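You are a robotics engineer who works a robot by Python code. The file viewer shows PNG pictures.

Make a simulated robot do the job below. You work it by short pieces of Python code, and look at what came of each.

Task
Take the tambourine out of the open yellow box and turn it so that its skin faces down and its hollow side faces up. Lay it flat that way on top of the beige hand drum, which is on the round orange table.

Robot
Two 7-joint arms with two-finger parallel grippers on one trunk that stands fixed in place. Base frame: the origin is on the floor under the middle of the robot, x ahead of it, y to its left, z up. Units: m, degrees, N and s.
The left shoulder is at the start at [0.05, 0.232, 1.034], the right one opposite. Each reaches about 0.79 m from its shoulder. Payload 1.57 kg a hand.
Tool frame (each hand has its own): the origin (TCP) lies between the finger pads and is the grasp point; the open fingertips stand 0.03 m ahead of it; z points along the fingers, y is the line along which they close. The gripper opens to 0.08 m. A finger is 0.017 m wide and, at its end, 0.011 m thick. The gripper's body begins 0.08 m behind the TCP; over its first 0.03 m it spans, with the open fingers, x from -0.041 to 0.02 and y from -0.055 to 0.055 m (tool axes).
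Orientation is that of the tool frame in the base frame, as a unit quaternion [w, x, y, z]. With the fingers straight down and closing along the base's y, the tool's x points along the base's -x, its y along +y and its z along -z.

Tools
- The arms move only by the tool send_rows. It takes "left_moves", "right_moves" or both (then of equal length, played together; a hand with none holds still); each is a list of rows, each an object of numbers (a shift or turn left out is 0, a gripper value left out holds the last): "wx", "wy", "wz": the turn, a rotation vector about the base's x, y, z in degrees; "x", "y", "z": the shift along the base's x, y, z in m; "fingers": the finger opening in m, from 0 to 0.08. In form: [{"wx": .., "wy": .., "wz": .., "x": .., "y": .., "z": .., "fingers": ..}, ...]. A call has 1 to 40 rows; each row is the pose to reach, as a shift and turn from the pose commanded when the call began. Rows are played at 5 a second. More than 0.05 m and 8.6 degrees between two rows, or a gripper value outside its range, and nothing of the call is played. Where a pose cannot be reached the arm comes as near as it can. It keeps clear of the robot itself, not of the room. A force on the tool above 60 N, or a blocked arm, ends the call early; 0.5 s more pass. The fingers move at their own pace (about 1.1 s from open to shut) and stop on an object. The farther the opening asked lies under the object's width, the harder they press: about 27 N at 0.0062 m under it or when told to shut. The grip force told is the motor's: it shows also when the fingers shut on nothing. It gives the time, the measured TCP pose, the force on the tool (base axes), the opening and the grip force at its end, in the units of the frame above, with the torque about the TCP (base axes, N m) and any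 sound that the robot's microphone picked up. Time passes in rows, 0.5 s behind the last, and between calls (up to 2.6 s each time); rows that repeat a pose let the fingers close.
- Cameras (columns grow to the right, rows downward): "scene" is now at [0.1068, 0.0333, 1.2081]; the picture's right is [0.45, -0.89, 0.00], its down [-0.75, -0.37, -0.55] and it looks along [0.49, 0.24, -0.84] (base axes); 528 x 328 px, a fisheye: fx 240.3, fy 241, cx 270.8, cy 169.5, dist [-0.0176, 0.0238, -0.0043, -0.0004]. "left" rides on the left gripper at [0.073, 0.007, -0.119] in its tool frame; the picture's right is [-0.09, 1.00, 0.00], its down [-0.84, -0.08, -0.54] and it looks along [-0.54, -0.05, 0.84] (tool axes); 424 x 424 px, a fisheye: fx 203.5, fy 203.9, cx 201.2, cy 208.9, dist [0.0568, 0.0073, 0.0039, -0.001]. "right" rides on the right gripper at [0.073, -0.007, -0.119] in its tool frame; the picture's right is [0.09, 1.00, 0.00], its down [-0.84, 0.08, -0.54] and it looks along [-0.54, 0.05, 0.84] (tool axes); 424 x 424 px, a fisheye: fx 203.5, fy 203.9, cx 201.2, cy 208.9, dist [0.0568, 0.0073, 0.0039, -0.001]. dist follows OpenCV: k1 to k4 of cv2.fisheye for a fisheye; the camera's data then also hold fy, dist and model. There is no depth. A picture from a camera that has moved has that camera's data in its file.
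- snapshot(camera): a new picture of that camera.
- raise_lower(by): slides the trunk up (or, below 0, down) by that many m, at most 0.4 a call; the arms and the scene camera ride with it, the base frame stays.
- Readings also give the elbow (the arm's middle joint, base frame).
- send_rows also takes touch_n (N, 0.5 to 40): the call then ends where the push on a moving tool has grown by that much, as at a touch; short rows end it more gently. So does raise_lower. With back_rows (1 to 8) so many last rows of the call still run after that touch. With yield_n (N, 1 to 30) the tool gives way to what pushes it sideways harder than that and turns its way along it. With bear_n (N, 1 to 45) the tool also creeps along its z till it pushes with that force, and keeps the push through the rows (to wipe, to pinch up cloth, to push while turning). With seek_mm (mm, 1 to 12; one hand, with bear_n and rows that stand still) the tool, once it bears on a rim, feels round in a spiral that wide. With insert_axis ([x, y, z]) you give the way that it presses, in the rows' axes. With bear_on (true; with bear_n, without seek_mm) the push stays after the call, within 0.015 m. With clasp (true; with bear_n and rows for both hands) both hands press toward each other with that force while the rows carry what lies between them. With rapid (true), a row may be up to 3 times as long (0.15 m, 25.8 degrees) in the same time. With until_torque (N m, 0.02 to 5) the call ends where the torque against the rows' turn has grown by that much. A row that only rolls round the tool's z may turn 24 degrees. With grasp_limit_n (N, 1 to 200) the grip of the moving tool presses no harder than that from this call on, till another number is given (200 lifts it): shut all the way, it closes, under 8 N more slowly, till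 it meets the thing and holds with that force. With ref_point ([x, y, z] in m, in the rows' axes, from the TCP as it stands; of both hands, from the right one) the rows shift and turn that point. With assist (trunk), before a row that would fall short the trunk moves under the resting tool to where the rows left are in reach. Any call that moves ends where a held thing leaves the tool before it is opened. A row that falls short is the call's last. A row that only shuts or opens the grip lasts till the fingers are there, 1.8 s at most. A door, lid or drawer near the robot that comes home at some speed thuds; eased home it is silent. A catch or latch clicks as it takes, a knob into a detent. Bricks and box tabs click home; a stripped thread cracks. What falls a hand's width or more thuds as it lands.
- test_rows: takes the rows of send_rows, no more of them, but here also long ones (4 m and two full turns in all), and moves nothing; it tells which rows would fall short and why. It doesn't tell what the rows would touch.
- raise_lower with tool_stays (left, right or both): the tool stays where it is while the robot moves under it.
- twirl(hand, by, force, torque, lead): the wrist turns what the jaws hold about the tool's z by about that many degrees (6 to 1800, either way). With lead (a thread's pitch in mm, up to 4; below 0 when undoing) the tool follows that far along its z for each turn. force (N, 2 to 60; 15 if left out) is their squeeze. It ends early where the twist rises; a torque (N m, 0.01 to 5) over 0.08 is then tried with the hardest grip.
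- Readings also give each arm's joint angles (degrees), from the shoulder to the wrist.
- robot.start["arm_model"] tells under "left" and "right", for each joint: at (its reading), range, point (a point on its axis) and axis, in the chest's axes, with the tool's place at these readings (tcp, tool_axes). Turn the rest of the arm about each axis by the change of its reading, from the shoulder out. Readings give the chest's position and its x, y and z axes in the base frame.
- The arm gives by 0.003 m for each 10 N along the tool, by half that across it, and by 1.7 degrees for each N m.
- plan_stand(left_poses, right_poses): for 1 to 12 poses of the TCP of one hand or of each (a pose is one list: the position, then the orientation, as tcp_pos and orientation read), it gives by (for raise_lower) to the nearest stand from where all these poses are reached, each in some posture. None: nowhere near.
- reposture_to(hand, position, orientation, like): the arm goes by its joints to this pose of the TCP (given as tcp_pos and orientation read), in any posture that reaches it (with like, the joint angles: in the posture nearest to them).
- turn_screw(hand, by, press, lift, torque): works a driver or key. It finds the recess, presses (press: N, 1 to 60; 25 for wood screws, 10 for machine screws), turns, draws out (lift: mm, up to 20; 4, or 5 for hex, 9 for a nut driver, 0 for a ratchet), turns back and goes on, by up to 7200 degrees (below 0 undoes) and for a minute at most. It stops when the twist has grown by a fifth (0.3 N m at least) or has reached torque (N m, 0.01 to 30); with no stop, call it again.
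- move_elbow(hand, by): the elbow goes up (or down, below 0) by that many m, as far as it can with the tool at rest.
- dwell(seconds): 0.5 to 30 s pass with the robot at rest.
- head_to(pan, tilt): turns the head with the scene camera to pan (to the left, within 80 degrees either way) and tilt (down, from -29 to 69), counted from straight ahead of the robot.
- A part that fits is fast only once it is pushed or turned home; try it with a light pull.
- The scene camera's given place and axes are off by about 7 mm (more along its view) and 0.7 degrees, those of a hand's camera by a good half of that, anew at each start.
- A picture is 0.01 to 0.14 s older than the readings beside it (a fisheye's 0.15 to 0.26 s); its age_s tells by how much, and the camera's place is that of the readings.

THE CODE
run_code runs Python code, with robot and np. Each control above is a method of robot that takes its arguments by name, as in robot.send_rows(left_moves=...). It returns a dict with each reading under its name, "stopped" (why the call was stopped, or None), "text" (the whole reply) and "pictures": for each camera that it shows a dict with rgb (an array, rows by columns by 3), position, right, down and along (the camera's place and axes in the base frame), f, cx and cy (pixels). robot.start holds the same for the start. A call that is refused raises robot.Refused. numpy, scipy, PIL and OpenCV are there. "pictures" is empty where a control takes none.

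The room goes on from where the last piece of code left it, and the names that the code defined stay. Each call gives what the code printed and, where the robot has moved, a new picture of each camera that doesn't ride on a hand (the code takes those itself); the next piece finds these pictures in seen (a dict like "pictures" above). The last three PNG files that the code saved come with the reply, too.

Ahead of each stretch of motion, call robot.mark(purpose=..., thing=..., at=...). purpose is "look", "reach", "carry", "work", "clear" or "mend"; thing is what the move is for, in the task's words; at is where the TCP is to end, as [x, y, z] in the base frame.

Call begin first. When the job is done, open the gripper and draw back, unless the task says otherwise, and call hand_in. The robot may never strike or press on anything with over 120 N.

Request:
begin()

```text
The code runs in /workdir/runs/start0.
time_s: 0.0
left_tcp_pos: [0.3622, 0.417, 1.1366]
left_orientation: [0.0, 0.0, 1.0, 0.0]
left_ft_force: [0.2, -0.1, 0.0]
left_wrist_torque: [0.0, 0.02, -0.02]
left_finger_gap: 0.0798
left_grip_force: 0.1
left_joint angles: [-9.8, 132.2, 29.2, 76.8, 129.7, -110.7, 9.3]
left_elbow: [0.1017, 0.4432, 1.2362]
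right_tcp_pos: [0.3466, 0.0207, 1.2136]
right_orientation: [0.0, 0.0, 1.0, 0.0]
right_ft_force: [-0.8, -0.2, 0.2]
right_wrist_torque: [-0.02, -0.03, 0.01]
right_finger_gap: 0.0798
right_grip_force: 0.1
right_joint angles: [151.0, -6.3, -109.8, 45.5, -27.9, 115.2, -124.6]
right_elbow: [0.1959, -0.1822, 1.285]
trunk travel left (down, up): [-0.203, 0.24]
chest position: [-0.0006, 0.0006, 1.0342]
chest axes: [[1.0, 0.0, 0.0], [0.0, 1.0, 0.0], [0.0, 0.0, 1.0]]
head pan, tilt: [26.5, 56.8]
at 0 s; pictures: scene
```

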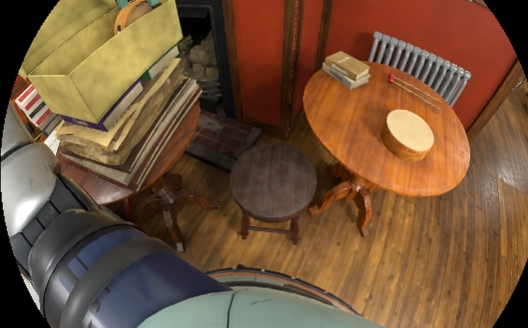

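```python
from PIL import Image
import cv2
print(robot.start.keys())
print(robot.start['arm_model'])
def save(p,name,s=2):
    im=Image.fromarray(p['rgb']); im=im.resize((im.width*s,im.height*s),Image.LANCZOS); im.save(name)
for c in ['scene','left','right']:
    r=robot.snapshot(camera=c)
    p=r['pictures'][c]
    print({k:v for k,v in p.items() if k!='rgb'})
    save(p,c+'.png',3 if c=='scene' else 2)
    globals()['p0_'+c]=p
```

```text
dict_keys(['stopped', 'text', 'time_s', 'left_tcp_pos', 'left_orientation', 'left_ft_force', 'left_wrist_torque', 'left_finger_gap', 'left_grip_force', 'left_joint angles', 'left_elbow', 'right_tcp_pos', 'right_orientation', 'right_ft_force', 'right_wrist_torque', 'right_finger_gap', 'right_grip_force', 'right_joint angles', 'right_elbow', 'trunk travel left (down, up)', 'chest position', 'chest axes', 'head pan, tilt', 'pictures', 'arm_model'])
{'left': {'at': [-9.81, 132.21, 29.24, 76.82, 129.66, -110.68, 9.27], 'range': [[-66.0, 170.0], [-23.0, 147.0], [-147.0, 147.0], [2.0, 144.0], [-164.0, 164.0], [-115.0, 115.0], [-172.0, 172.0]], 'point': [[0.05, 0.1677, 0.0], [0.05, 0.2321, 0.0], [0.0601, 0.2975, 0.0585], [0.1022, 0.4437, 0.1991], [0.1844, 0.4459, 0.2433], [0.3633, 0.4167, 0.3117], [0.3633, 0.4167, 0.2567]], 'axis': [[0.0, -1.0, 0.0], [0.9854, 0.0, -0.1705], [-0.1145, -0.7407, -0.662], [0.3712, 0.5862, -0.7201], [-0.9233, 0.1506, -0.3533], [-0.161, -0.987, -0.0002], [-0.0002, -0.0001, 1.0]], 'slides': [False, False, False, False, False, False, False], 'tcp': [0.3634, 0.4167, 0.1017], 'tool_axes': [[-1.0, -0.0001, -0.0002], [-0.0001, 1.0, 0.0001], [0.0002, 0.0001, -1.0]]}, 'right': {'at': [151.03, -6.31, -109.84, 45.51, -27.92, 115.16, -124.64], 'range': [[-66.0, 170.0], [-23.0, 147.0], [-147.0, 147.0], [2.0, 144.0], [-164.0,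 164.0], [-115.0, 115.0], [-172.0, 172.0]], 'point': [[0.05, -0.1677, 0.0], [0.05, -0.2321, 0.0], [0.0925, -0.2224, 0.0768], [0.1967, -0.181, 0.251], [0.2469, -0.1247, 0.306], [0.3464, 0.0195, 0.3889], [0.3465, 0.0196, 0.3339]], 'axis': [[0.0, -1.0, 0.0], [0.8749, 0.0, -0.4843], [0.4813, 0.1099, 0.8696], [-0.8411, 0.3373, 0.4229], [0.5134, 0.744, 0.4276], [-0.823, 0.5681, -0.0004], [0.0019, 0.002, -1.0]], 'slides': [False, False, False, False, False, False, False], 'tcp': [0.3468, 0.0199, 0.1789], 'tool_axes': [[-1.0, -0.0004, -0.0019], [-0.0004, 1.0, 0.002], [0.0019, 0.002, -1.0]]}}
{'position': array([0.1068, 0.0333, 1.2081]), 'right': array([ 0.4466, -0.8947,  0.    ]), 'down': array([-0.7483, -0.3735, -0.5482]), 'along': array([ 0.4905,  0.2448, -0.8363]), 'f': 240.3, 'cx': 270.8, 'cy': 169.5, 'fy': 241.0, 'dist': array([-0.0176,  0.0238, -0.0043, -0.0004]), 'model': 'fisheye', 'age_s': 0.242}
{'position': array([0.2899, 0.4242, 1.2547]), 'right': array([9.170e-02, 9.958e-01, 8.000e-04]), 'down': array([ 0.8363, -0.0775,  0.5428]), 'along': array([ 0.5406, -0.0492, -0.8399]), 'f': 203.5, 'cx': 201.2, 'cy': 208.9, 'fy': 203.9, 'dist': array([ 0.0568,  0.0073,  0.0039, -0.001 ]), 'model': 'fisheye', 'age_s': 0.193}
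{'position': array([0.2735, 0.0129, 1.332 ]), 'right': array([-0.094 ,  0.9956,  0.001 ]), 'down': array([0.8355, 0.0783, 0.544 ]), 'along': array([ 0.5416,  0.052 , -0.8391]), 'f': 203.5, 'cx': 201.2, 'cy': 208.9, 'fy': 203.9, 'dist': array([ 0.0568,  0.0073,  0.0039, -0.001 ]), 'model': 'fisheye', 'age_s': 0.197}
at 0 s; pictures: scene.png, left.png, right.png
```

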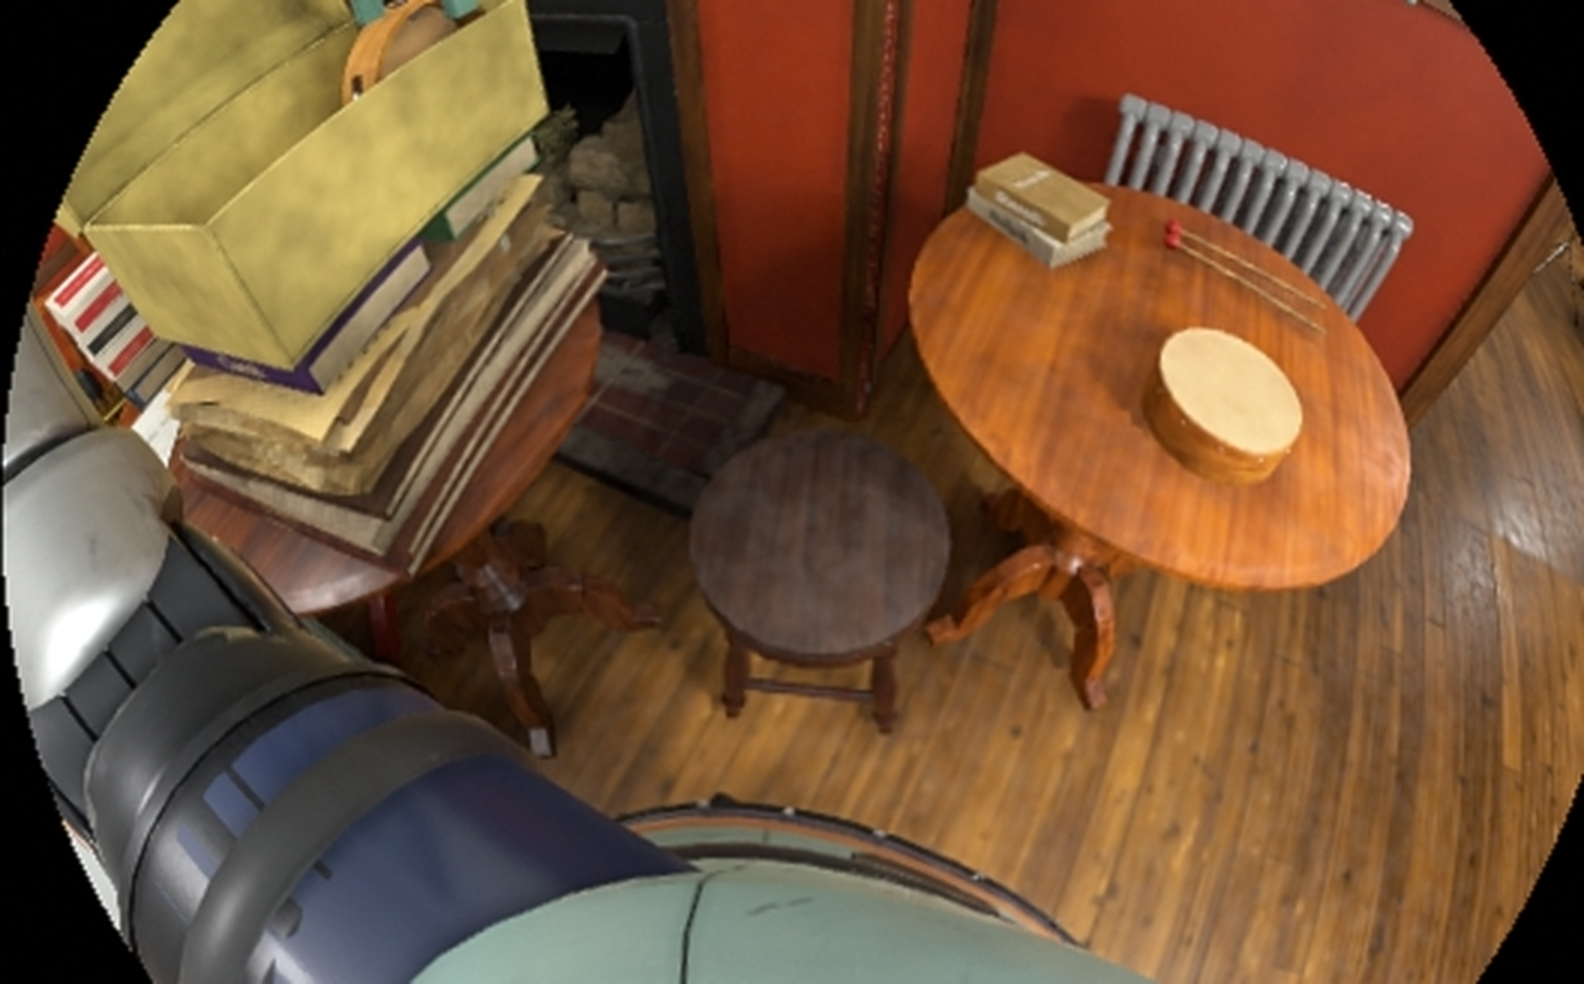

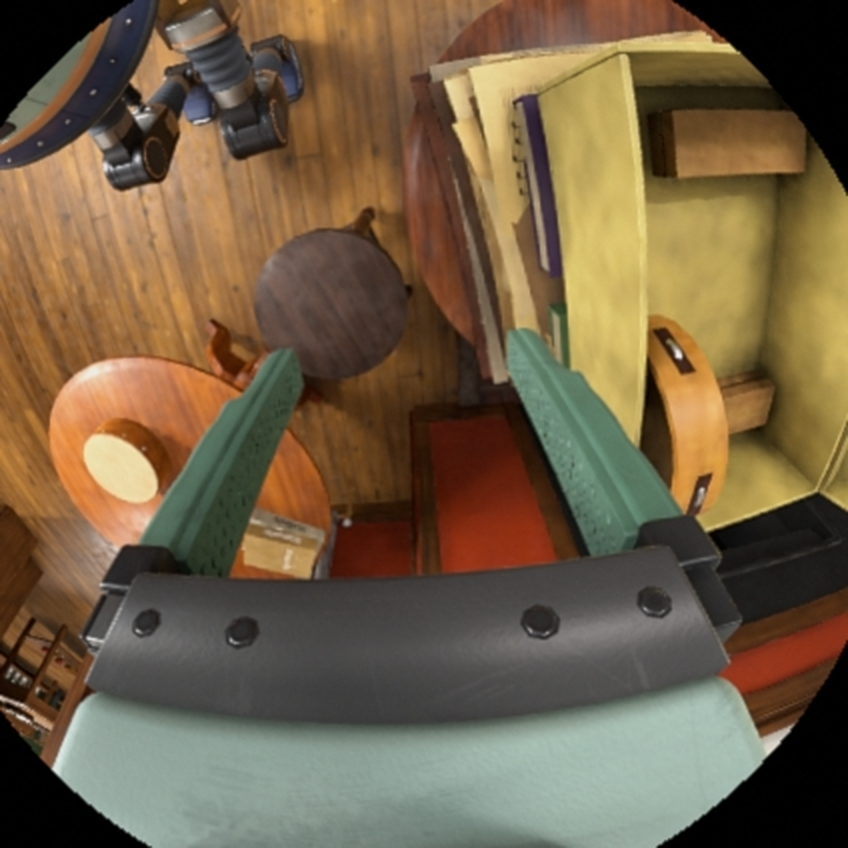

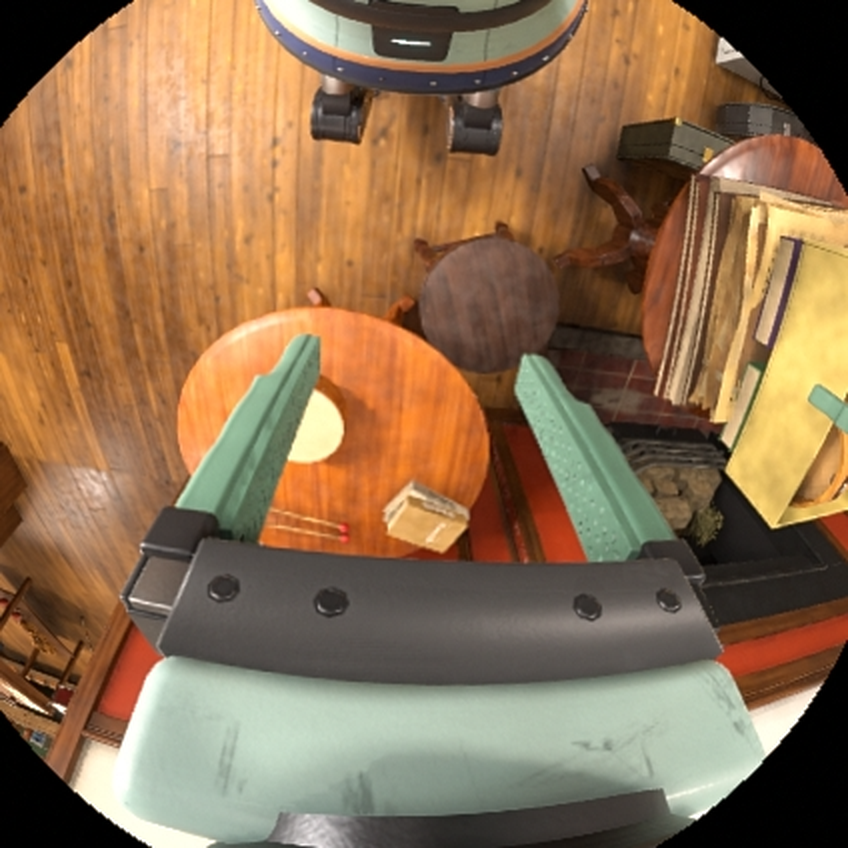

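```python
def ray(p,u,v):
    K=np.array([[p['f'],0,p['cx']],[0,p['fy'],p['cy']],[0,0,1.]])
    x=(u-p['cx'])/p['f']; y=(v-p['cy'])/p['fy']
    td=np.hypot(x,y); k=p['dist']; t=td
    for _ in range(30):
        f=t*(1+k[0]*t**2+k[1]*t**4+k[2]*t**6+k[3]*t**8)-td
        df=1+3*k[0]*t**2+5*k[1]*t**4+7*k[2]*t**6+9*k[3]*t**8
        t-=f/df
    s=np.sin(t)/max(td,1e-9)
    d=x*s*np.array(p['right'])+y*s*np.array(p['down'])+np.cos(t)*np.array(p['along'])
    return d/np.linalg.norm(d)
def proj(p,P):
    P=np.atleast_2d(P)-np.array(p['position'])
    x=P@np.array(p['right']);y=P@np.array(p['down']);z=P@np.array(p['along'])
    r=np.hypot(x,y);t=np.arctan2(r,z);k=p['dist']
    td=t*(1+k[0]*t**2+k[1]*t**4+k[2]*t**6+k[3]*t**8)
    s=td/np.maximum(r,1e-9)
    return np.stack([p['cx']+p['f']*x*s,p['cy']+p['fy']*y*s],1)
def tri(obs):
    A=np.zeros((3,3));b=np.zeros(3)
    for p,u,v in obs:
        d=ray(p,u,v);M=np.eye(3)-np.outer(d,d);A+=M;b+=M@np.array(p['position'])
    X=np.linalg.solve(A,b)
    return X,[np.round(proj(p,X)[0]-[u,v],1) for p,u,v in obs]
def onz(p,u,v,z):
    d=ray(p,u,v);o=np.array(p['position']);return o+d*(z-o[2])/d[2]
from PIL import ImageDraw
def crop(p,box,name,s=6,pts=None,grid=10):
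    im=Image.fromarray(p['rgb']).crop(box); im=im.resize((im.width*s,im.height*s),Image.BICUBIC)
    d=ImageDraw.Draw(im)
    if grid:
        for u in range((box[0]//grid+1)*grid,box[2],grid):
            X=(u-box[0]+.5)*s; d.line([X,0,X,8],fill='cyan'); d.text((X-8,10),str(u),fill='cyan')
        for v in range((box[1]//grid+1)*grid,box[3],grid):
            Y=(v-box[1]+.5)*s; d.line([0,Y,8,Y],fill='cyan'); d.text((10,Y-5),str(v),fill='cyan')
    if pts is not None:
        for col,PP in pts:
            for u,v in proj(p,PP):
                X=(u-box[0]+.5)*s;Y=(v-box[1]+.5)*s
                d.ellipse([X-1.5,Y-1.5,X+1.5,Y+1.5],fill=col)
    im.save(name)
robot.mark(purpose='look',thing='tambourine in the yellow box',at=[0.3622,0.417,1.1366])
r=robot.head_to(pan=55,tilt=28)
print(r['text'])
p1=robot.snapshot(camera='scene')['pictures']['scene']
print({k:v for k,v in p1.items() if k!='rgb'})
save(p1,'scene.png',3)
crop(p0_left,(290,130,424,290),'a.png',6)
```

```text
time_s: 1.3
left_tcp_pos: [0.3622, 0.417, 1.1366]
left_orientation: [0.0, 0.0, 1.0, 0.0]
left_ft_force: [0.6, 0.4, 0.5]
left_wrist_torque: [-0.01, -0.03, -0.01]
left_finger_gap: 0.0798
left_grip_force: 0.1
left_joint angles: [-9.8, 132.2, 29.2, 76.8, 129.7, -110.7, 9.3]
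left_elbow: [0.1017, 0.4432, 1.2362]
right_tcp_pos: [0.3466, 0.0207, 1.2136]
right_orientation: [0.0, 0.0, 1.0, 0.0]
right_ft_force: [-0.3, -0.3, 0.8]
right_wrist_torque: [-0.02, -0.02, -0.02]
right_finger_gap: 0.0798
right_grip_force: 0.1
right_joint angles: [151.0, -6.3, -109.8, 45.5, -27.9, 115.2, -124.6]
right_elbow: [0.1959, -0.1822, 1.285]
trunk travel left (down, up): [-0.203, 0.24]
chest position: [-0.0006, 0.0006, 1.0342]
chest axes: [[1.0, 0.0, 0.0], [0.0, 1.0, 0.0], [0.0, 0.0, 1.0]]
head pan, tilt: [55.1, 27.9]
{'position': array([0.0963, 0.0807, 1.2526]), 'right': array([ 0.8198, -0.5726,  0.    ]), 'down': array([-0.2682, -0.384 , -0.8835]), 'along': array([ 0.5059,  0.7243, -0.4684]), 'f': 240.3, 'cx': 270.8, 'cy': 169.5, 'fy': 241.0, 'dist': array([-0.0176,  0.0238, -0.0043, -0.0004]), 'model': 'fisheye', 'age_s': 0.211}
at 1 s; pictures: scene, scene.png, a.png
```

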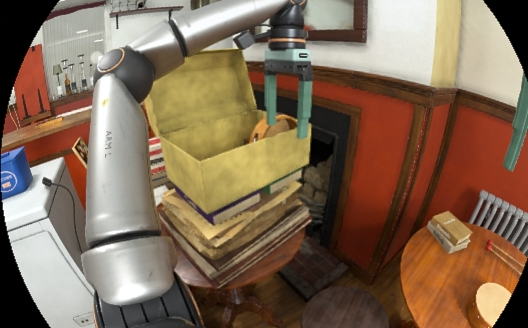

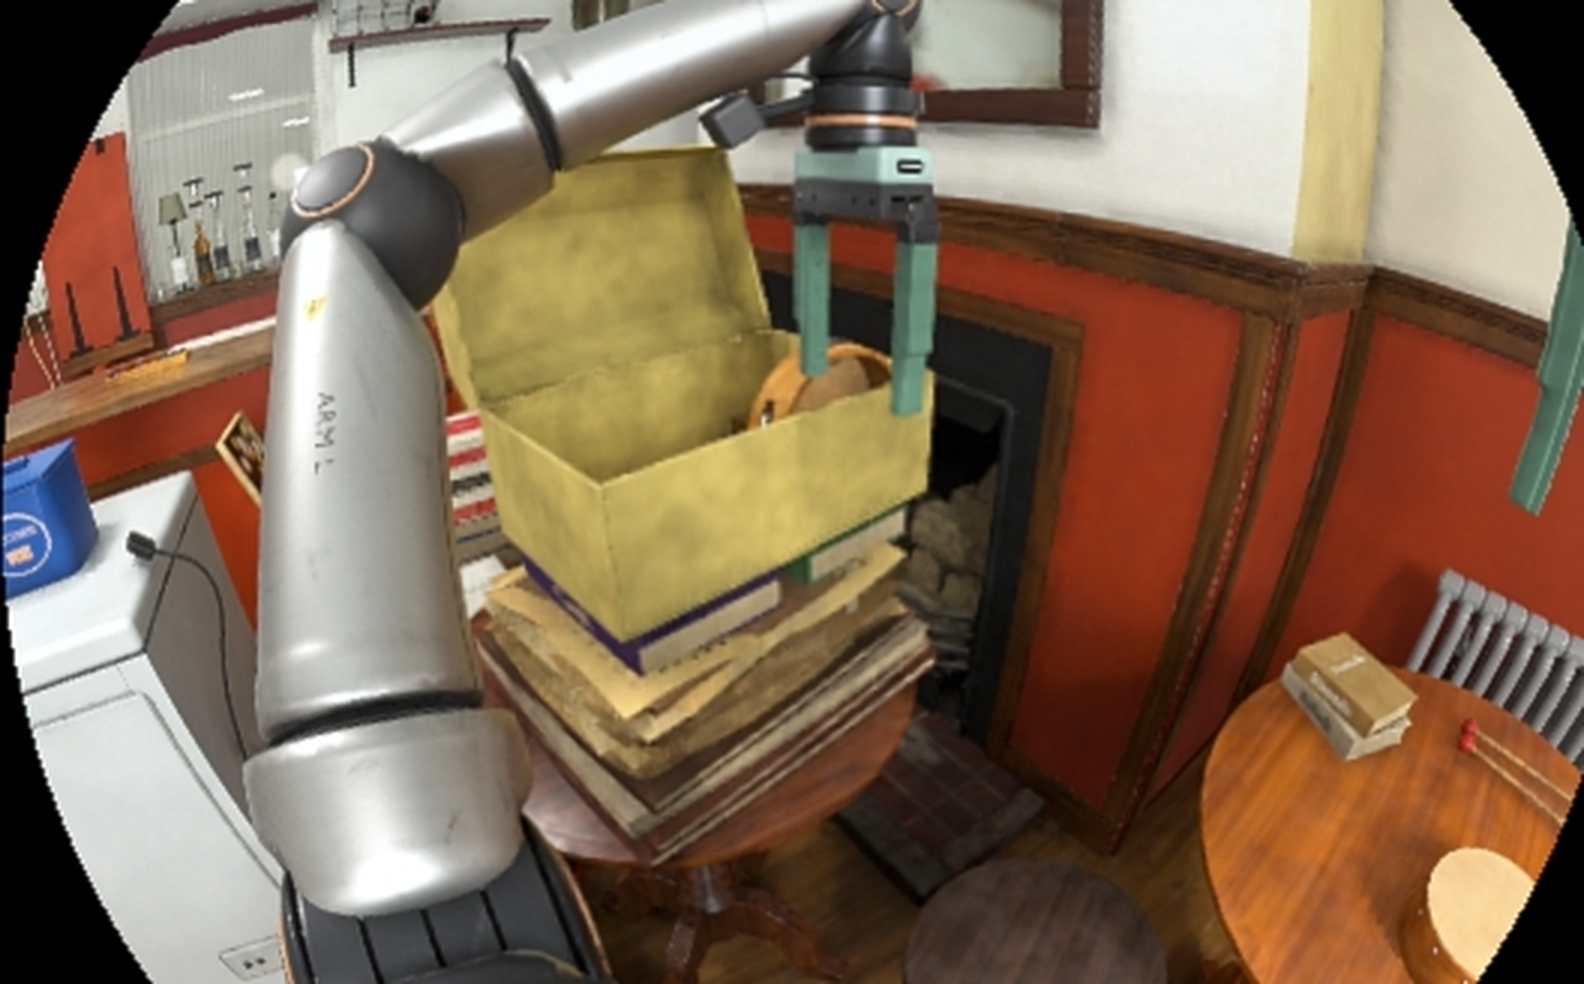

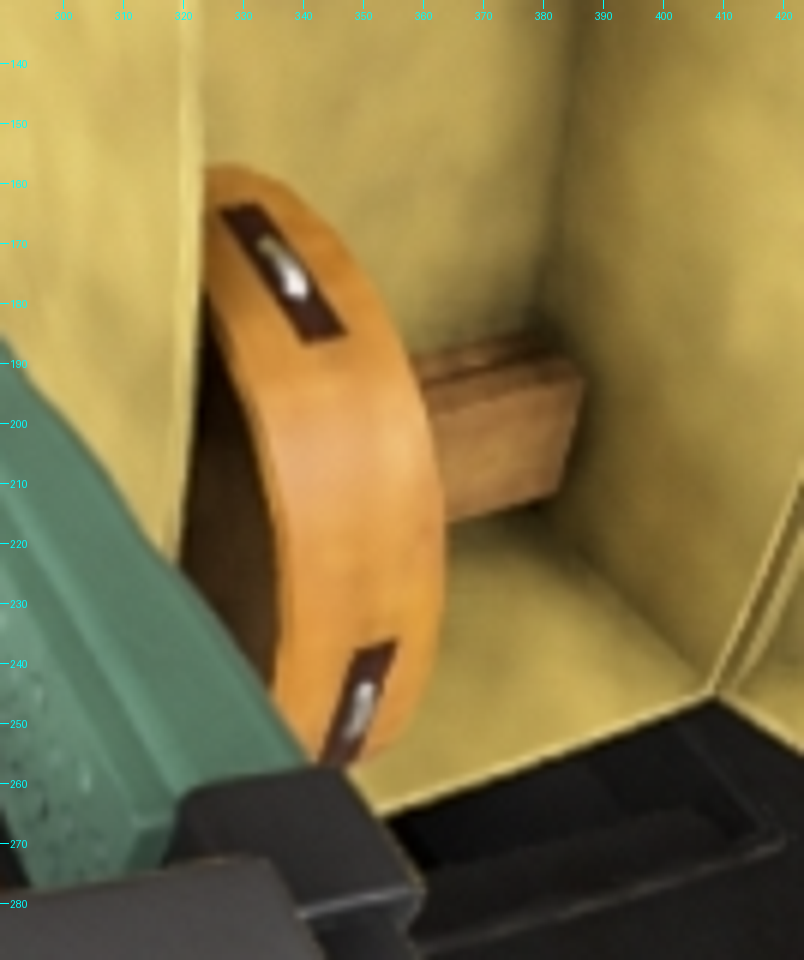

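```python
crop(p1,(225,90,325,175),'a.png',10)
crop(p0_scene,(95,0,195,60),'b.png',10)
crop(p0_right,(350,180,424,280),'c.png',10)
```

```text
at 1 s; pictures: a.png, b.png, c.png
```

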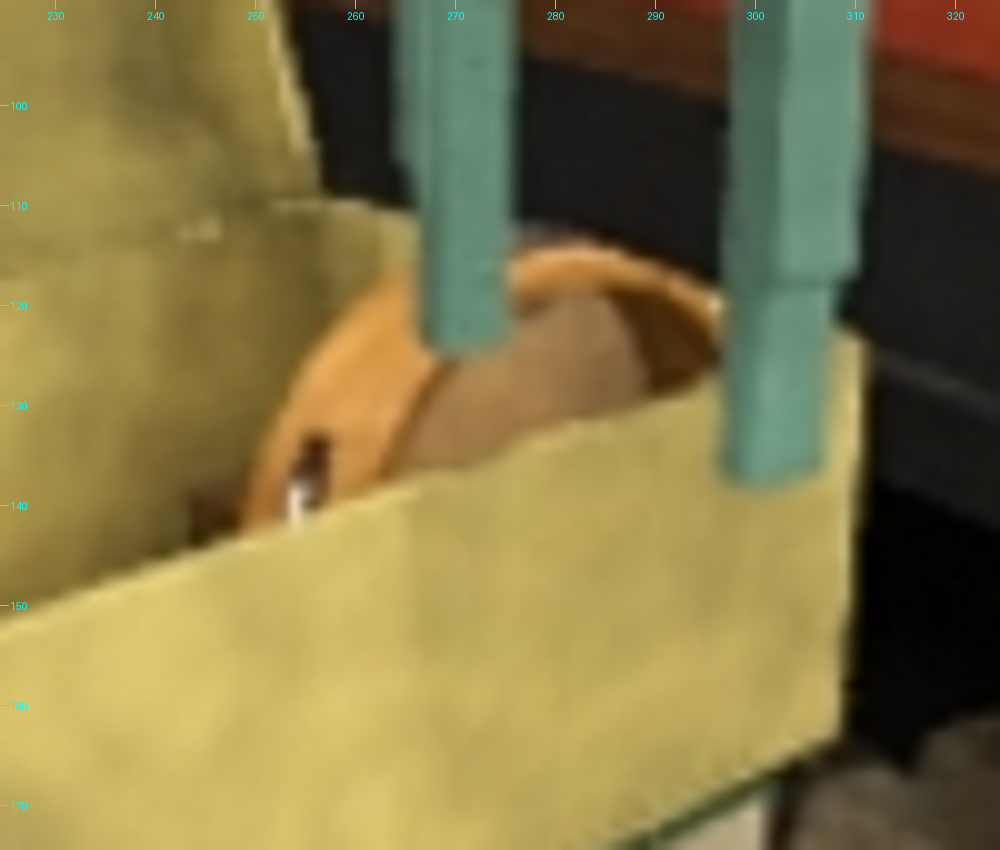

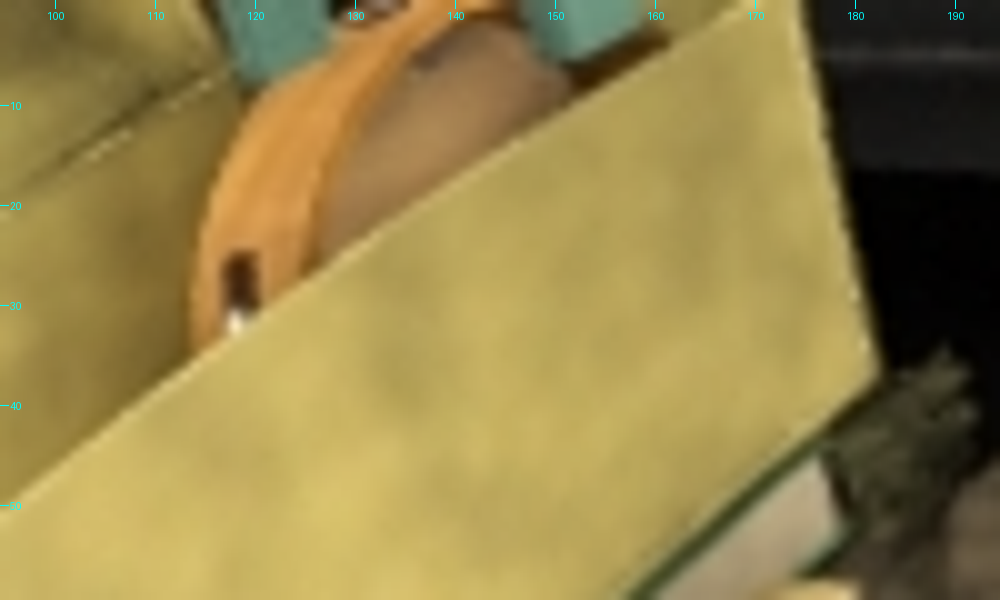

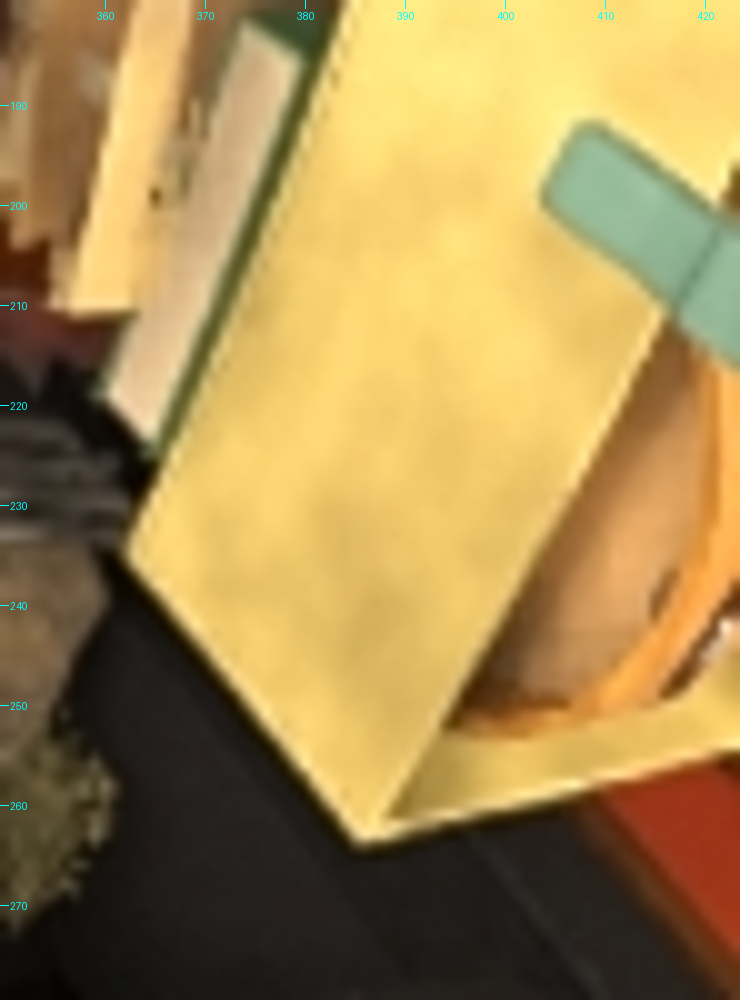

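```python
np.set_printoptions(precision=4,suppress=True,linewidth=160)
S0,L0,R0=p0_scene,p0_left,p0_right
def q(u,s): return u/s-0.5
print('top far front',tri([(p1,310.5,123.5),(R0,385.7,264)]))
print('bot far front',tri([(p1,308.7,163),(R0,362,234.5),(S0,182.5,37)]))
print('top near front',tri([(p1,200.8,161.2),(S0,68.8,74.8),(L0,312.5,26.5)]))
print('bot near front',tri([(p1,q(620,3),q(641,3)),(S0,q(292,3),q(368,3)),(L0,q(538,2),q(94,2)),(R0,q(803,2),q(238,2))]))
print('top far back',tri([(p1,256,110),(L0,409,245)]))
print('slot end',tri([(p1,256,133),(L0,343.5,185.7),(S0,118.5,25)]))
crop(S0,(360,90,460,180),'a.png',10)
crop(L0,(25,195,105,265),'b.png',10)
crop(R0,(125,170,195,245),'c.png',10)
```

```text
top far front (array([0.606 , 0.5957, 1.0375]), [array([-0.2, -0.5]), array([-0.5, -0.3])])
bot far front (array([0.5985, 0.5841, 0.9069]), [array([-0.2, -0.4]), array([-0.5, -0.2]), array([-0.1, -0.1])])
top near front (array([0.2285, 0.5396, 1.0353]), [array([-1.7, -0.9]), array([-0.4,  0.2]), array([-2.9,  3.9])])
bot near front (array([0.2237, 0.5372, 0.898 ]), [array([-0.1, -0.7]), array([-0.4,  1. ]), array([-0.7,  0.5]), array([-0.1,  0.4])])
top far back (array([0.5783, 0.873 , 1.026 ]), [array([-0.1,  0. ]), array([-0.1,  0.1])])
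slot end (array([0.4113, 0.6027, 1.0415]), [array([-0.4, -0.4]), array([-1.6,  2.3]), array([-0.8,  0.9])])
at 1 s; pictures: a.png, b.png, c.png
```

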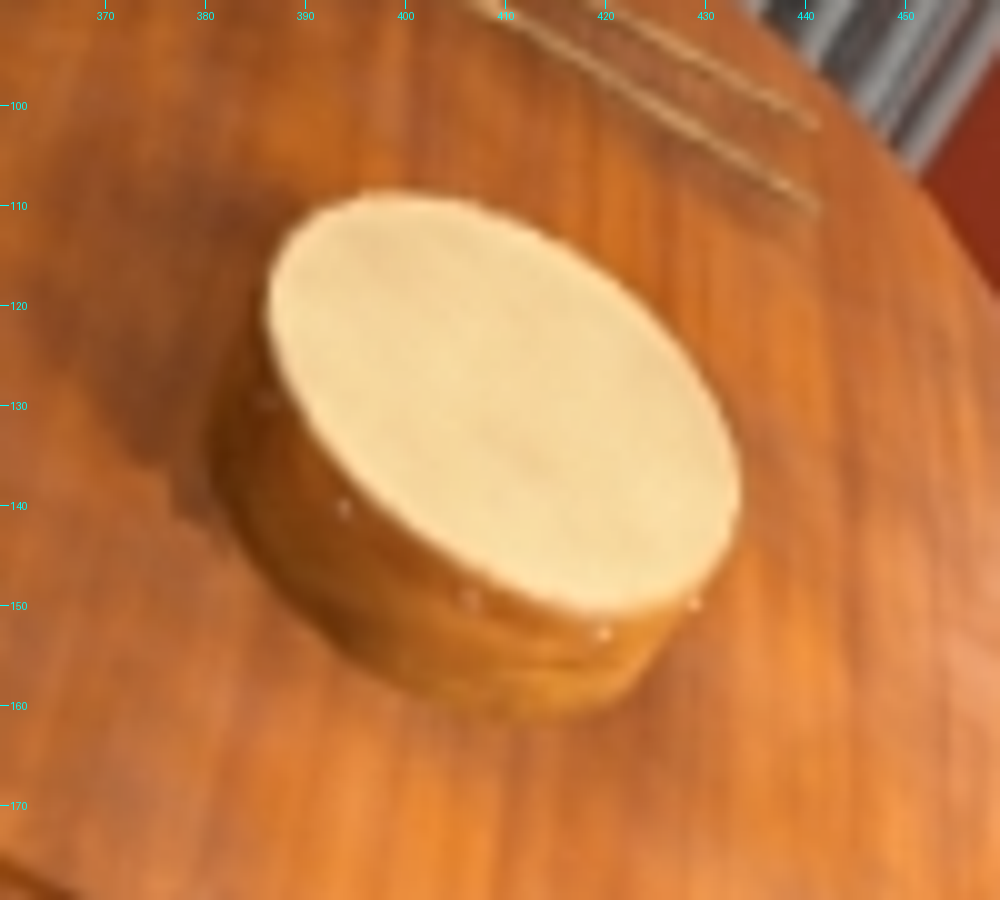

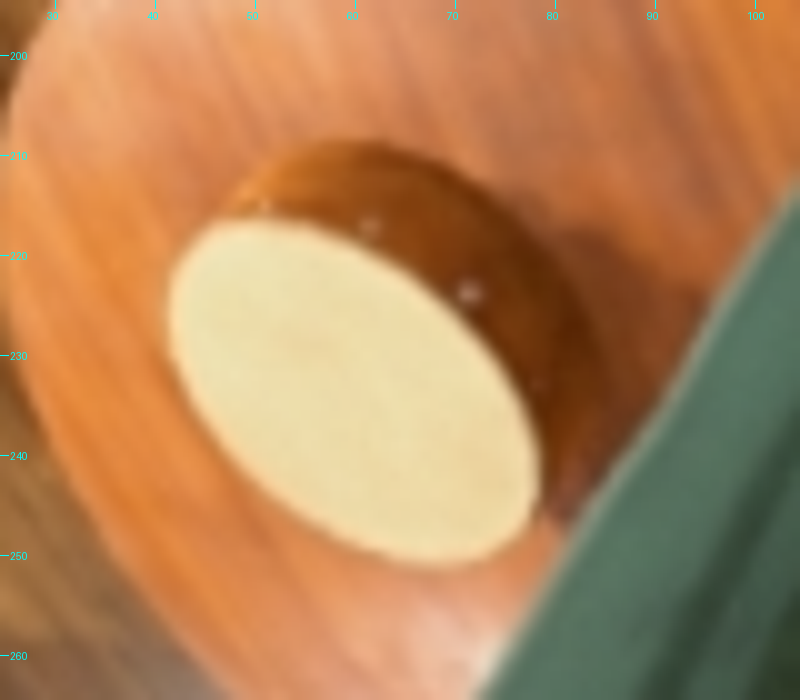

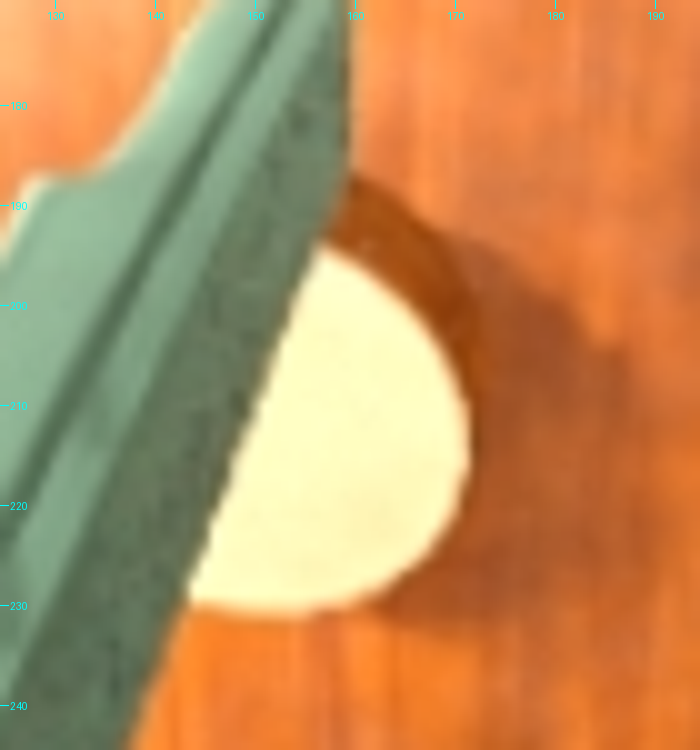

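```python
from scipy.optimize import least_squares
from scipy.spatial.transform import Rotation as Rot
def circ(c,n,r,N=360):
    n=np.array(n,float);n/=np.linalg.norm(n)
    a=np.cross(n,[0,0,1.]) if abs(n[2])<.9 else np.cross(n,[0,1.,0]); a/=np.linalg.norm(a); b=np.cross(a,n)
    t=np.linspace(0,2*np.pi,N,endpoint=False)
    return np.array(c)+r*(np.outer(np.cos(t),a)+np.outer(np.sin(t),b))
def dcurve(uv,pts):
    A=uv;B=np.roll(uv,-1,0);out=[]
    for P in np.array(pts,float):
        t=np.clip(((P-A)*(B-A)).sum(1)/np.maximum(((B-A)**2).sum(1),1e-12),0,1)
        out.append(np.linalg.norm(A+t[:,None]*(B-A)-P,axis=1).min())
    return np.array(out)
drum_obs=[(S0,[(386.3,120),(390,112),(399,108.7),(410,111),(420,116.5),(429,126),(433.5,138),(430,147),(420,151),(410,148.5),(400,142.5),(390,131)]),
(L0,[(41.5,226),(44,219),(50,216.3),(60,218.7),(70,225.3),(76,233),(78.7,242),(75,249),(68,251.2),(58,248.5),(50,243),(44,235)]),
(R0,[(157,194),(165,199.3),(170,207),(171.3,214),(169,222.5),(162,228.7),(152,231.2),(144,230)])]
def res(x): return np.concatenate([dcurve(proj(p,circ(x[:3],[0,0,1],x[3])),pts) for p,pts in drum_obs])
s=least_squares(res,[0.55,-0.15,0.8,0.07]);print(s.x,np.abs(s.fun).max()); drum=s.x
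# tambourine
def nvec(az,el): return np.array([np.cos(el)*np.cos(az),np.cos(el)*np.sin(az),np.sin(el)])
t_open=[(L0,[(324.5,176),(328,185),(332.5,196),(336,208),(337.5,220),(337,232),(336,243)]),
 (p1,[(262.5,137),(264.5,131),(267.5,126),(277,117.3),(283,115.8),(290,117)]),
 (S0,[(124.8,25),(125.8,18),(128.5,11),(133,5),(139,0.5)])]
t_skin=[(L0,[(333,158),(342,163.5),(350,172),(356,184),(361,198),(363.5,212),(363.5,228),(361.5,242),(357,252)]),
 (p1,[(249,142),(250.5,135),(254,127.5),(260,120.5),(265,117)]),
 (S0,[(113.8,33),(113.8,25),(115.5,17),(119.5,10)])]
t_in=[(p1,[(286,120),(288.5,124),(289.3,128)])]
def res(x):
    n=nvec(x[3],x[4]);c=x[:3];r=x[5];h=x[6]
    o=[dcurve(proj(p,circ(c+n*h/2,n,r)),pts) for p,pts in t_open]+[dcurve(proj(p,circ(c-n*h/2,n,r)),pts) for p,pts in t_skin]
    o+=[.5*dcurve(proj(p,circ(c-n*(h/2-.002),n,r-.007)),pts) for p,pts in t_in]
    return np.concatenate(o)
s=least_squares(res,[0.48,0.61,0.99,-1.45,0.2,0.085,0.045]);print(s.x,np.degrees(s.x[3:5]),np.round(s.fun,1)); T=s.x
def tcircs(T):
    n=nvec(T[3],T[4]);return [('blue',circ(T[:3]+n*T[6]/2,n,T[5],120)),('lime',circ(T[:3]-n*T[6]/2,n,T[5],120))]
crop(p1,(225,90,325,195),'a.png',8,tcircs(T));crop(L0,(280,130,424,290),'b.png',6,tcircs(T));crop(R0,(350,180,424,280),'c.png',8,tcircs(T))
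```

```text
[ 0.6695 -0.1331  0.7681  0.0811] 1.4835440898623355
[ 0.4947  0.6239  0.9788 -1.4539 -0.0173  0.0951  0.0449] [-83.3037  -0.9926] [0.9 0.2 0.2 0.6 0.3 0.7 0.9 2.1 0.8 0.1 0.9 0.4 0.6 0.7 0.4 1.1 1.2 0.9 0.5 0.4 0.9 0.3 0.4 0.2 0.1 0.2 0.1 2.  1.3 0.9 1.  1.2 1.  0.  0.9 1.  0.1 0.2 0.6]
at 1 s; pictures: a.png, b.png, c.png
```

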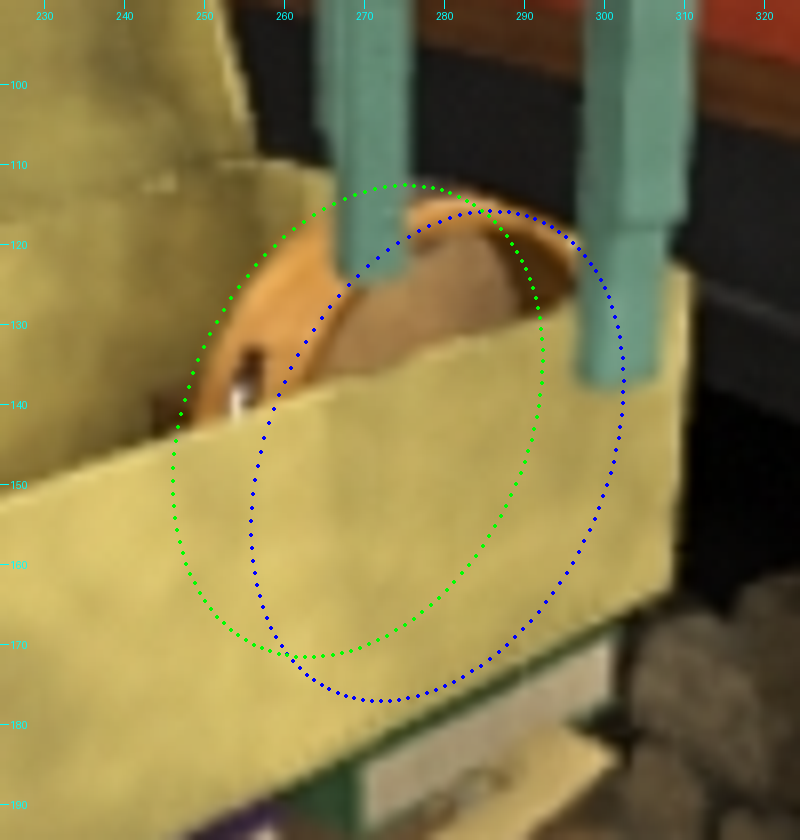

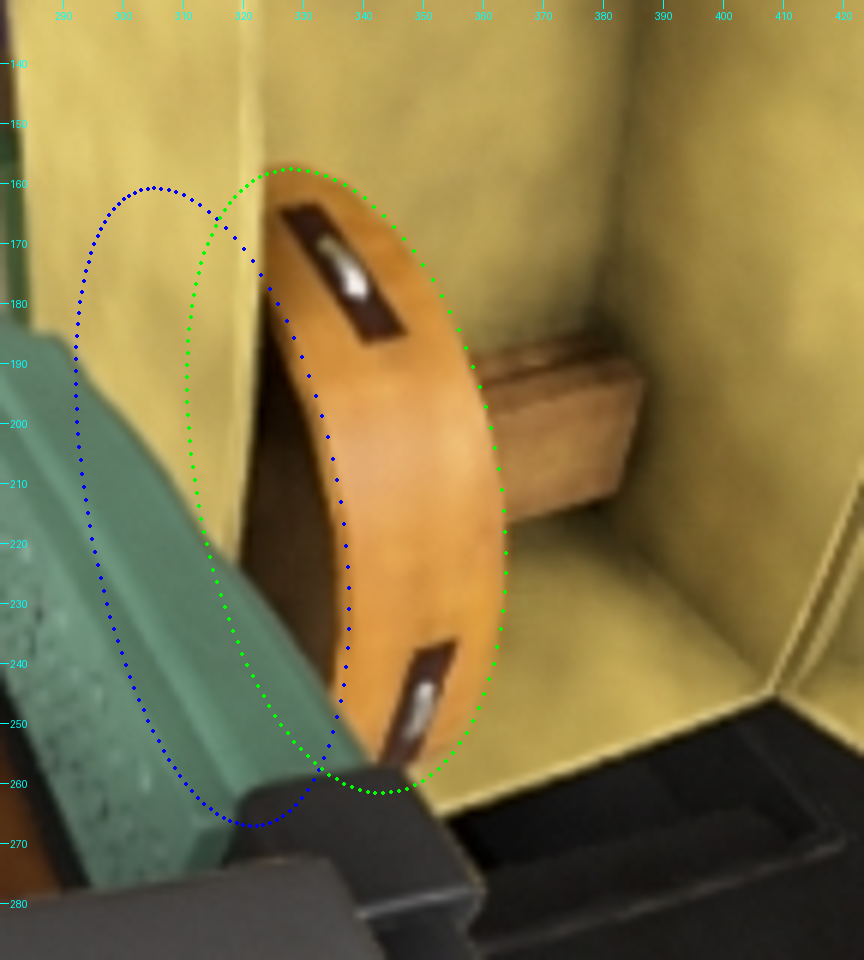

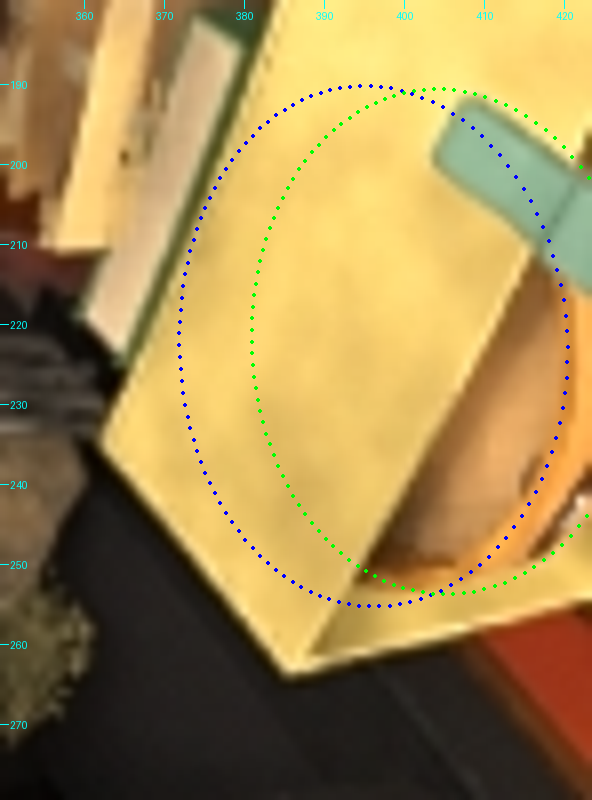

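```python
from scipy.spatial.transform import Slerp, RotationSpline
from scipy.interpolate import PchipInterpolator, CubicSpline
def Rq(qq): return Rot.from_quat([qq[1],qq[2],qq[3],qq[0]])
def qR(R): x=R.as_quat(); return [float(x[3]),float(x[0]),float(x[1]),float(x[2])]
def Ryz(y,z):
    z=np.array(z,float);z/=np.linalg.norm(z);y=np.array(y,float);y-=z*(y@z);y/=np.linalg.norm(y)
    return Rot.from_matrix(np.stack([np.cross(y,z),y,z],1))
def azv(a): a=np.radians(a); return np.array([np.cos(a),np.sin(a),0])
Z=np.array([0,0,1.])
def pose(P,R): return [float(v) for v in P]+qR(R)
AM=robot.start['arm_model']
def fk(h,qd,chest=np.array([0,0,1.0342])):
    m=AM[h];R=np.eye(3);t=np.zeros(3);pts=[]
    for i in range(7):
        a=np.array(m['axis'][i]);pt=np.array(m['point'][i]);pts.append(R@pt+t+chest)
        Ri=Rot.from_rotvec(a/np.linalg.norm(a)*np.radians(qd[i]-m['at'][i])).as_matrix()
        t=t+R@(pt-Ri@pt);R=R@Ri
    return R@np.array(m['tcp'])+t+chest,Rot.from_matrix(R@np.array(m['tool_axes']).T),np.array(pts)
def ik(h,P,R,q0,chest=np.array([0,0,1.0342])):
    rg=np.array(AM[h]['range']);q0=np.clip(q0,rg[:,0]+.01,rg[:,1]-.01)
    def f(x):
        p,r,_=fk(h,x,chest);return np.r_[(p-P)*1000,(r*R.inv()).as_rotvec()*300,(x-q0)*.01]
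    s=least_squares(f,q0,bounds=(rg[:,0],rg[:,1]));return s.x,np.linalg.norm(s.fun[:6])
C=np.array([0.489,0.621,0.989]);ax=azv(97);tn=azv(7)
th=np.radians(25);u=-np.sin(th)*tn+np.cos(th)*Z
Rg=Ryz(ax,-u);Pg=C+0.087*u;Ppre=C+0.16*u
qL=np.array(r['left_joint angles']);qRr=np.array(r['right_joint angles'])
for P in [Ppre,Pg]:
    qL,e=ik('left',P,Rg,qL);print(P,qL.round(),round(e,1))
th2=np.radians(50);u2=-np.sin(th2)*tn+np.cos(th2)*Z
Pl=C+[-.02,0,.165]+.087*u2;Rl=Ryz(ax,-u2)
qL,e=ik('left',Pl,Rl,qL);print(Pl,qL.round(),round(e,1))
H=np.array([0.50,0.04,0.95]);Rh=Ryz(-Z,azv(-55));Ph=H-0.087*azv(-55)
sl=Slerp([0,1],Rot.concatenate([Rl,Rh]))
for s_ in np.linspace(0,1,7)[1:]:
    qL,e=ik('left',Pl+(Ph-Pl)*s_,sl(s_),qL);print(qL.round(),round(e,1),fk('left',qL)[2][3])
Rr=Ryz(azv(50),-Z);Pr=H-0.082*azv(50)+[0,0,.02]
Rd=Ryz(azv(20),-Z);Pd=drum[:3]-0.082*azv(20)+[0,0,.042]
for P,R in [(Pr+[0,0,.08],Rr),(Pr,Rr),(Pd+[0,0,.06],Rd),(Pd,Rd)]:
    qRr,e=ik('right',P,R,qRr);print('R',P,qRr.round(),round(e,1),fk('right',qRr)[2][3])
print(robot.plan_stand(left_poses=[pose(Ppre,Rg),pose(Pg,Rg),pose(Pl,Rl),pose(Ph,Rh)])['text'])
print(robot.plan_stand(right_poses=[pose(Pr+[0,0,.08],Rr),pose(Pr,Rr),pose(Pd+[0,0,.06],Rd),pose(Pd,Rd)])['text'])
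print(robot.plan_stand(left_poses=[pose(drum[:3]-0.082*azv(-30)+[0,0,.042],Ryz(azv(150),-Z))])['text'])
```

```text
[0.4219 0.6128 1.134 ] [-17. 124.  26.  46. 119. -92. -18.] 0.0
[0.4525 0.6165 1.0678] [-21. 119.  25.  53. 118. -83. -15.] 0.0
[0.4029 0.6129 1.2099] [  8. 112.  29.  63. 106. -83. -10.] 0.0
[ 14. 102.  28.  81. 107. -85.  10.] 0.0 [0.0503 0.5183 1.1064]
[ 15.  90.  30.  97. 108. -83.  29.] 0.0 [0.0636 0.5265 1.0505]
[ 12.  80.  29. 110. 109. -74.  43.] 0.0 [0.0763 0.5237 0.9963]
[ 10.  71.  20. 122. 106. -59.  54.] 0.0 [0.0843 0.513  0.9502]
[ 13.  58.   4. 128.  95. -46.  62.] 0.0 [0.1042 0.4823 0.8872]
[ 12.  40. -11. 127.  84. -36.  61.] 0.0 [0.1171 0.4186 0.8154]
R [ 0.4473 -0.0228  1.05  ] [ 142.    1. -128.   68.  -30.   87.  -94.] 0.0 [ 0.2427 -0.2221  1.2576]
R [ 0.4473 -0.0228  0.97  ] [ 138.    2. -131.   79.  -33.   74.  -90.] 0.0 [ 0.2584 -0.2276  1.2432]
R [ 0.5924 -0.1612  0.8701] [ 113.    6. -144.   46.  -37.   76.  -89.] 0.0 [ 0.3269 -0.2516  1.1345]
R [ 0.5924 -0.1612  0.8101] [ 107.    6. -145.   47.  -38.   69.  -88.] 0.0 [ 0.3355 -0.2513  1.1066]
by: 0.2
by: 0.0
by: None
at 1 s; pictures: scene
```

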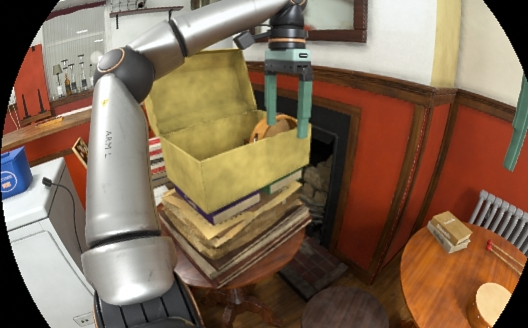

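```python
print('pile corner low',tri([(p1,q(655,3),q(862,3)),(S0,q(412,3),q(574,3)),(L0,q(412,2),q(78,2)),(R0,q(692,2),q(176,2))]))
print('paper corner',tri([(p1,q(626,3),q(718,3)),(S0,q(322,3),q(440,3)),(L0,q(470,2),q(68,2))]))
print('purple corner',tri([(p1,q(640,3),q(675,3)),(S0,q(322,3),q(394,3)),(R0,q(786,2),q(237,2))]))
for nm,P,R in [('pre',Ppre,Rg),('g',Pg,Rg),('l',Pl,Rl),('h',Ph,Rh)]:
    print(nm,robot.plan_stand(left_poses=[pose(P,R)])['text'])
for H_ in [(0.5,0.04,1.0),(0.5,0.08,1.03),(0.52,0.05,1.03),(0.48,0.0,1.03)]:
    for a in (-40,-55,-70):
        R=Ryz(-Z,azv(a));P=np.array(H_)-0.087*azv(a)
        print(H_,a,robot.plan_stand(left_poses=[pose(P,R)])['text'],ik('left',P,R,qL)[0].round())
```

```text
pile corner low (array([0.1783, 0.4421, 0.7377]), [array([-2.4, -0.4]), array([-0.6, -0.4]), array([-1.1,  3.4]), array([-0.4, -0.8])])
paper corner (array([0.1987, 0.4872, 0.8651]), [array([-1.5, -0.7]), array([-0.6,  0.6]), array([-1.5,  2.8])])
purple corner (array([0.2298, 0.5233, 0.8719]), [array([-0.8, -1.6]), array([-0.8, -0.4]), array([-2.3, -0.4])])
pre by: 0.2
g by: 0.2
l by: 0.1
h by: 0.0
(0.5, 0.04, 1.0) -40 by: 0.0 [ 14.  20.  -8. 142.  41. -57.  90.]
(0.5, 0.04, 1.0) -55 by: 0.0 [ 20.  41. -11. 129.  80. -40.  74.]
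(0.5, 0.04, 1.0) -70 by: 0.0 [ 29.  36.  -9. 111. 106. -57.  48.]
(0.5, 0.08, 1.03) -40 by: 0.0 [ 18.  31.  -1. 142.  52. -56.  95.]
(0.5, 0.08, 1.03) -55 by: 0.0 [ 21.  47.  -4. 127.  92. -42.  71.]
(0.5, 0.08, 1.03) -70 by: 0.0 [ 31.  39.  -4. 109. 112. -62.  49.]
(0.52, 0.05, 1.03) -40 by: 0.0 [ 23.  24.  -8. 139.  45. -59.  95.]
(0.52, 0.05, 1.03) -55 by: 0.0 [ 28.  42. -11. 124.  83. -43.  75.]
(0.52, 0.05, 1.03) -70 by: 0.0 [ 36.  36.  -9. 106. 107. -60.  50.]
(0.48, 0.0, 1.03) -40 by: -0.1 [ 23.  13. -17. 144.  30. -67.  97.]
(0.48, 0.0, 1.03) -55 by: 0.0 [ 27.  32. -13. 135.  64. -50.  88.]
(0.48, 0.0, 1.03) -70 by: 0.0 [ 34.  36. -15. 118.  99. -51.  61.]
at 1 s; pictures: scene
```

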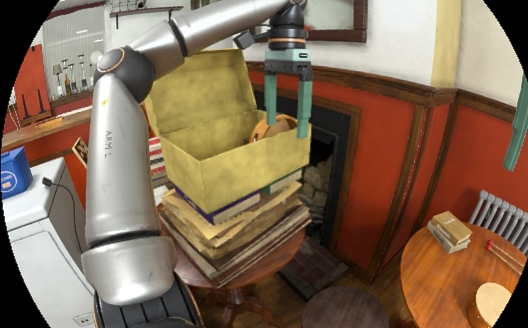

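```python
cmd={h:(np.array(r[h+'_tcp_pos']),Rq(r[h+'_orientation'])) for h in ('left','right')}
def mkrows(h,poses):
    P0,R0_=cmd[h];rows=[]
    for P,R,g in poses:
        w=(R*R0_.inv()).as_rotvec(degrees=True);d=np.array(P)-P0
        row=dict(x=float(d[0]),y=float(d[1]),z=float(d[2]),wx=float(w[0]),wy=float(w[1]),wz=float(w[2]))
        if g is not None: row['fingers']=float(g)
        rows.append(row)
    return rows
for deg in (15,25,35,45):
    th=np.radians(deg);u=-np.sin(th)*tn+np.cos(th)*Z
    Rg=Ryz(ax,-u);Pg=C+0.087*u;Ppre=C+0.16*u
    print(deg,robot.test_rows(left_moves=mkrows('left',[(Ppre,Rg,None),(Pg,Rg,None),(Pl,Rl,None)]))['text'])
    print(robot.plan_stand(left_poses=[pose(Pg,Rg)])['text'])
```

```text
15 left hand would fall short: row 1, 2 (row 1: the arm is stretched; short by 0.026 m and 2.0 degrees; another posture of the arm reaches the last pose; with assist the robot looks for a place from which the rows are in reach)
by: 0.2
25 every row is in reach
by: 0.2
35 every row is in reach
by: 0.1
45 every row is in reach
by: 0.0
at 1 s; pictures: scene
```

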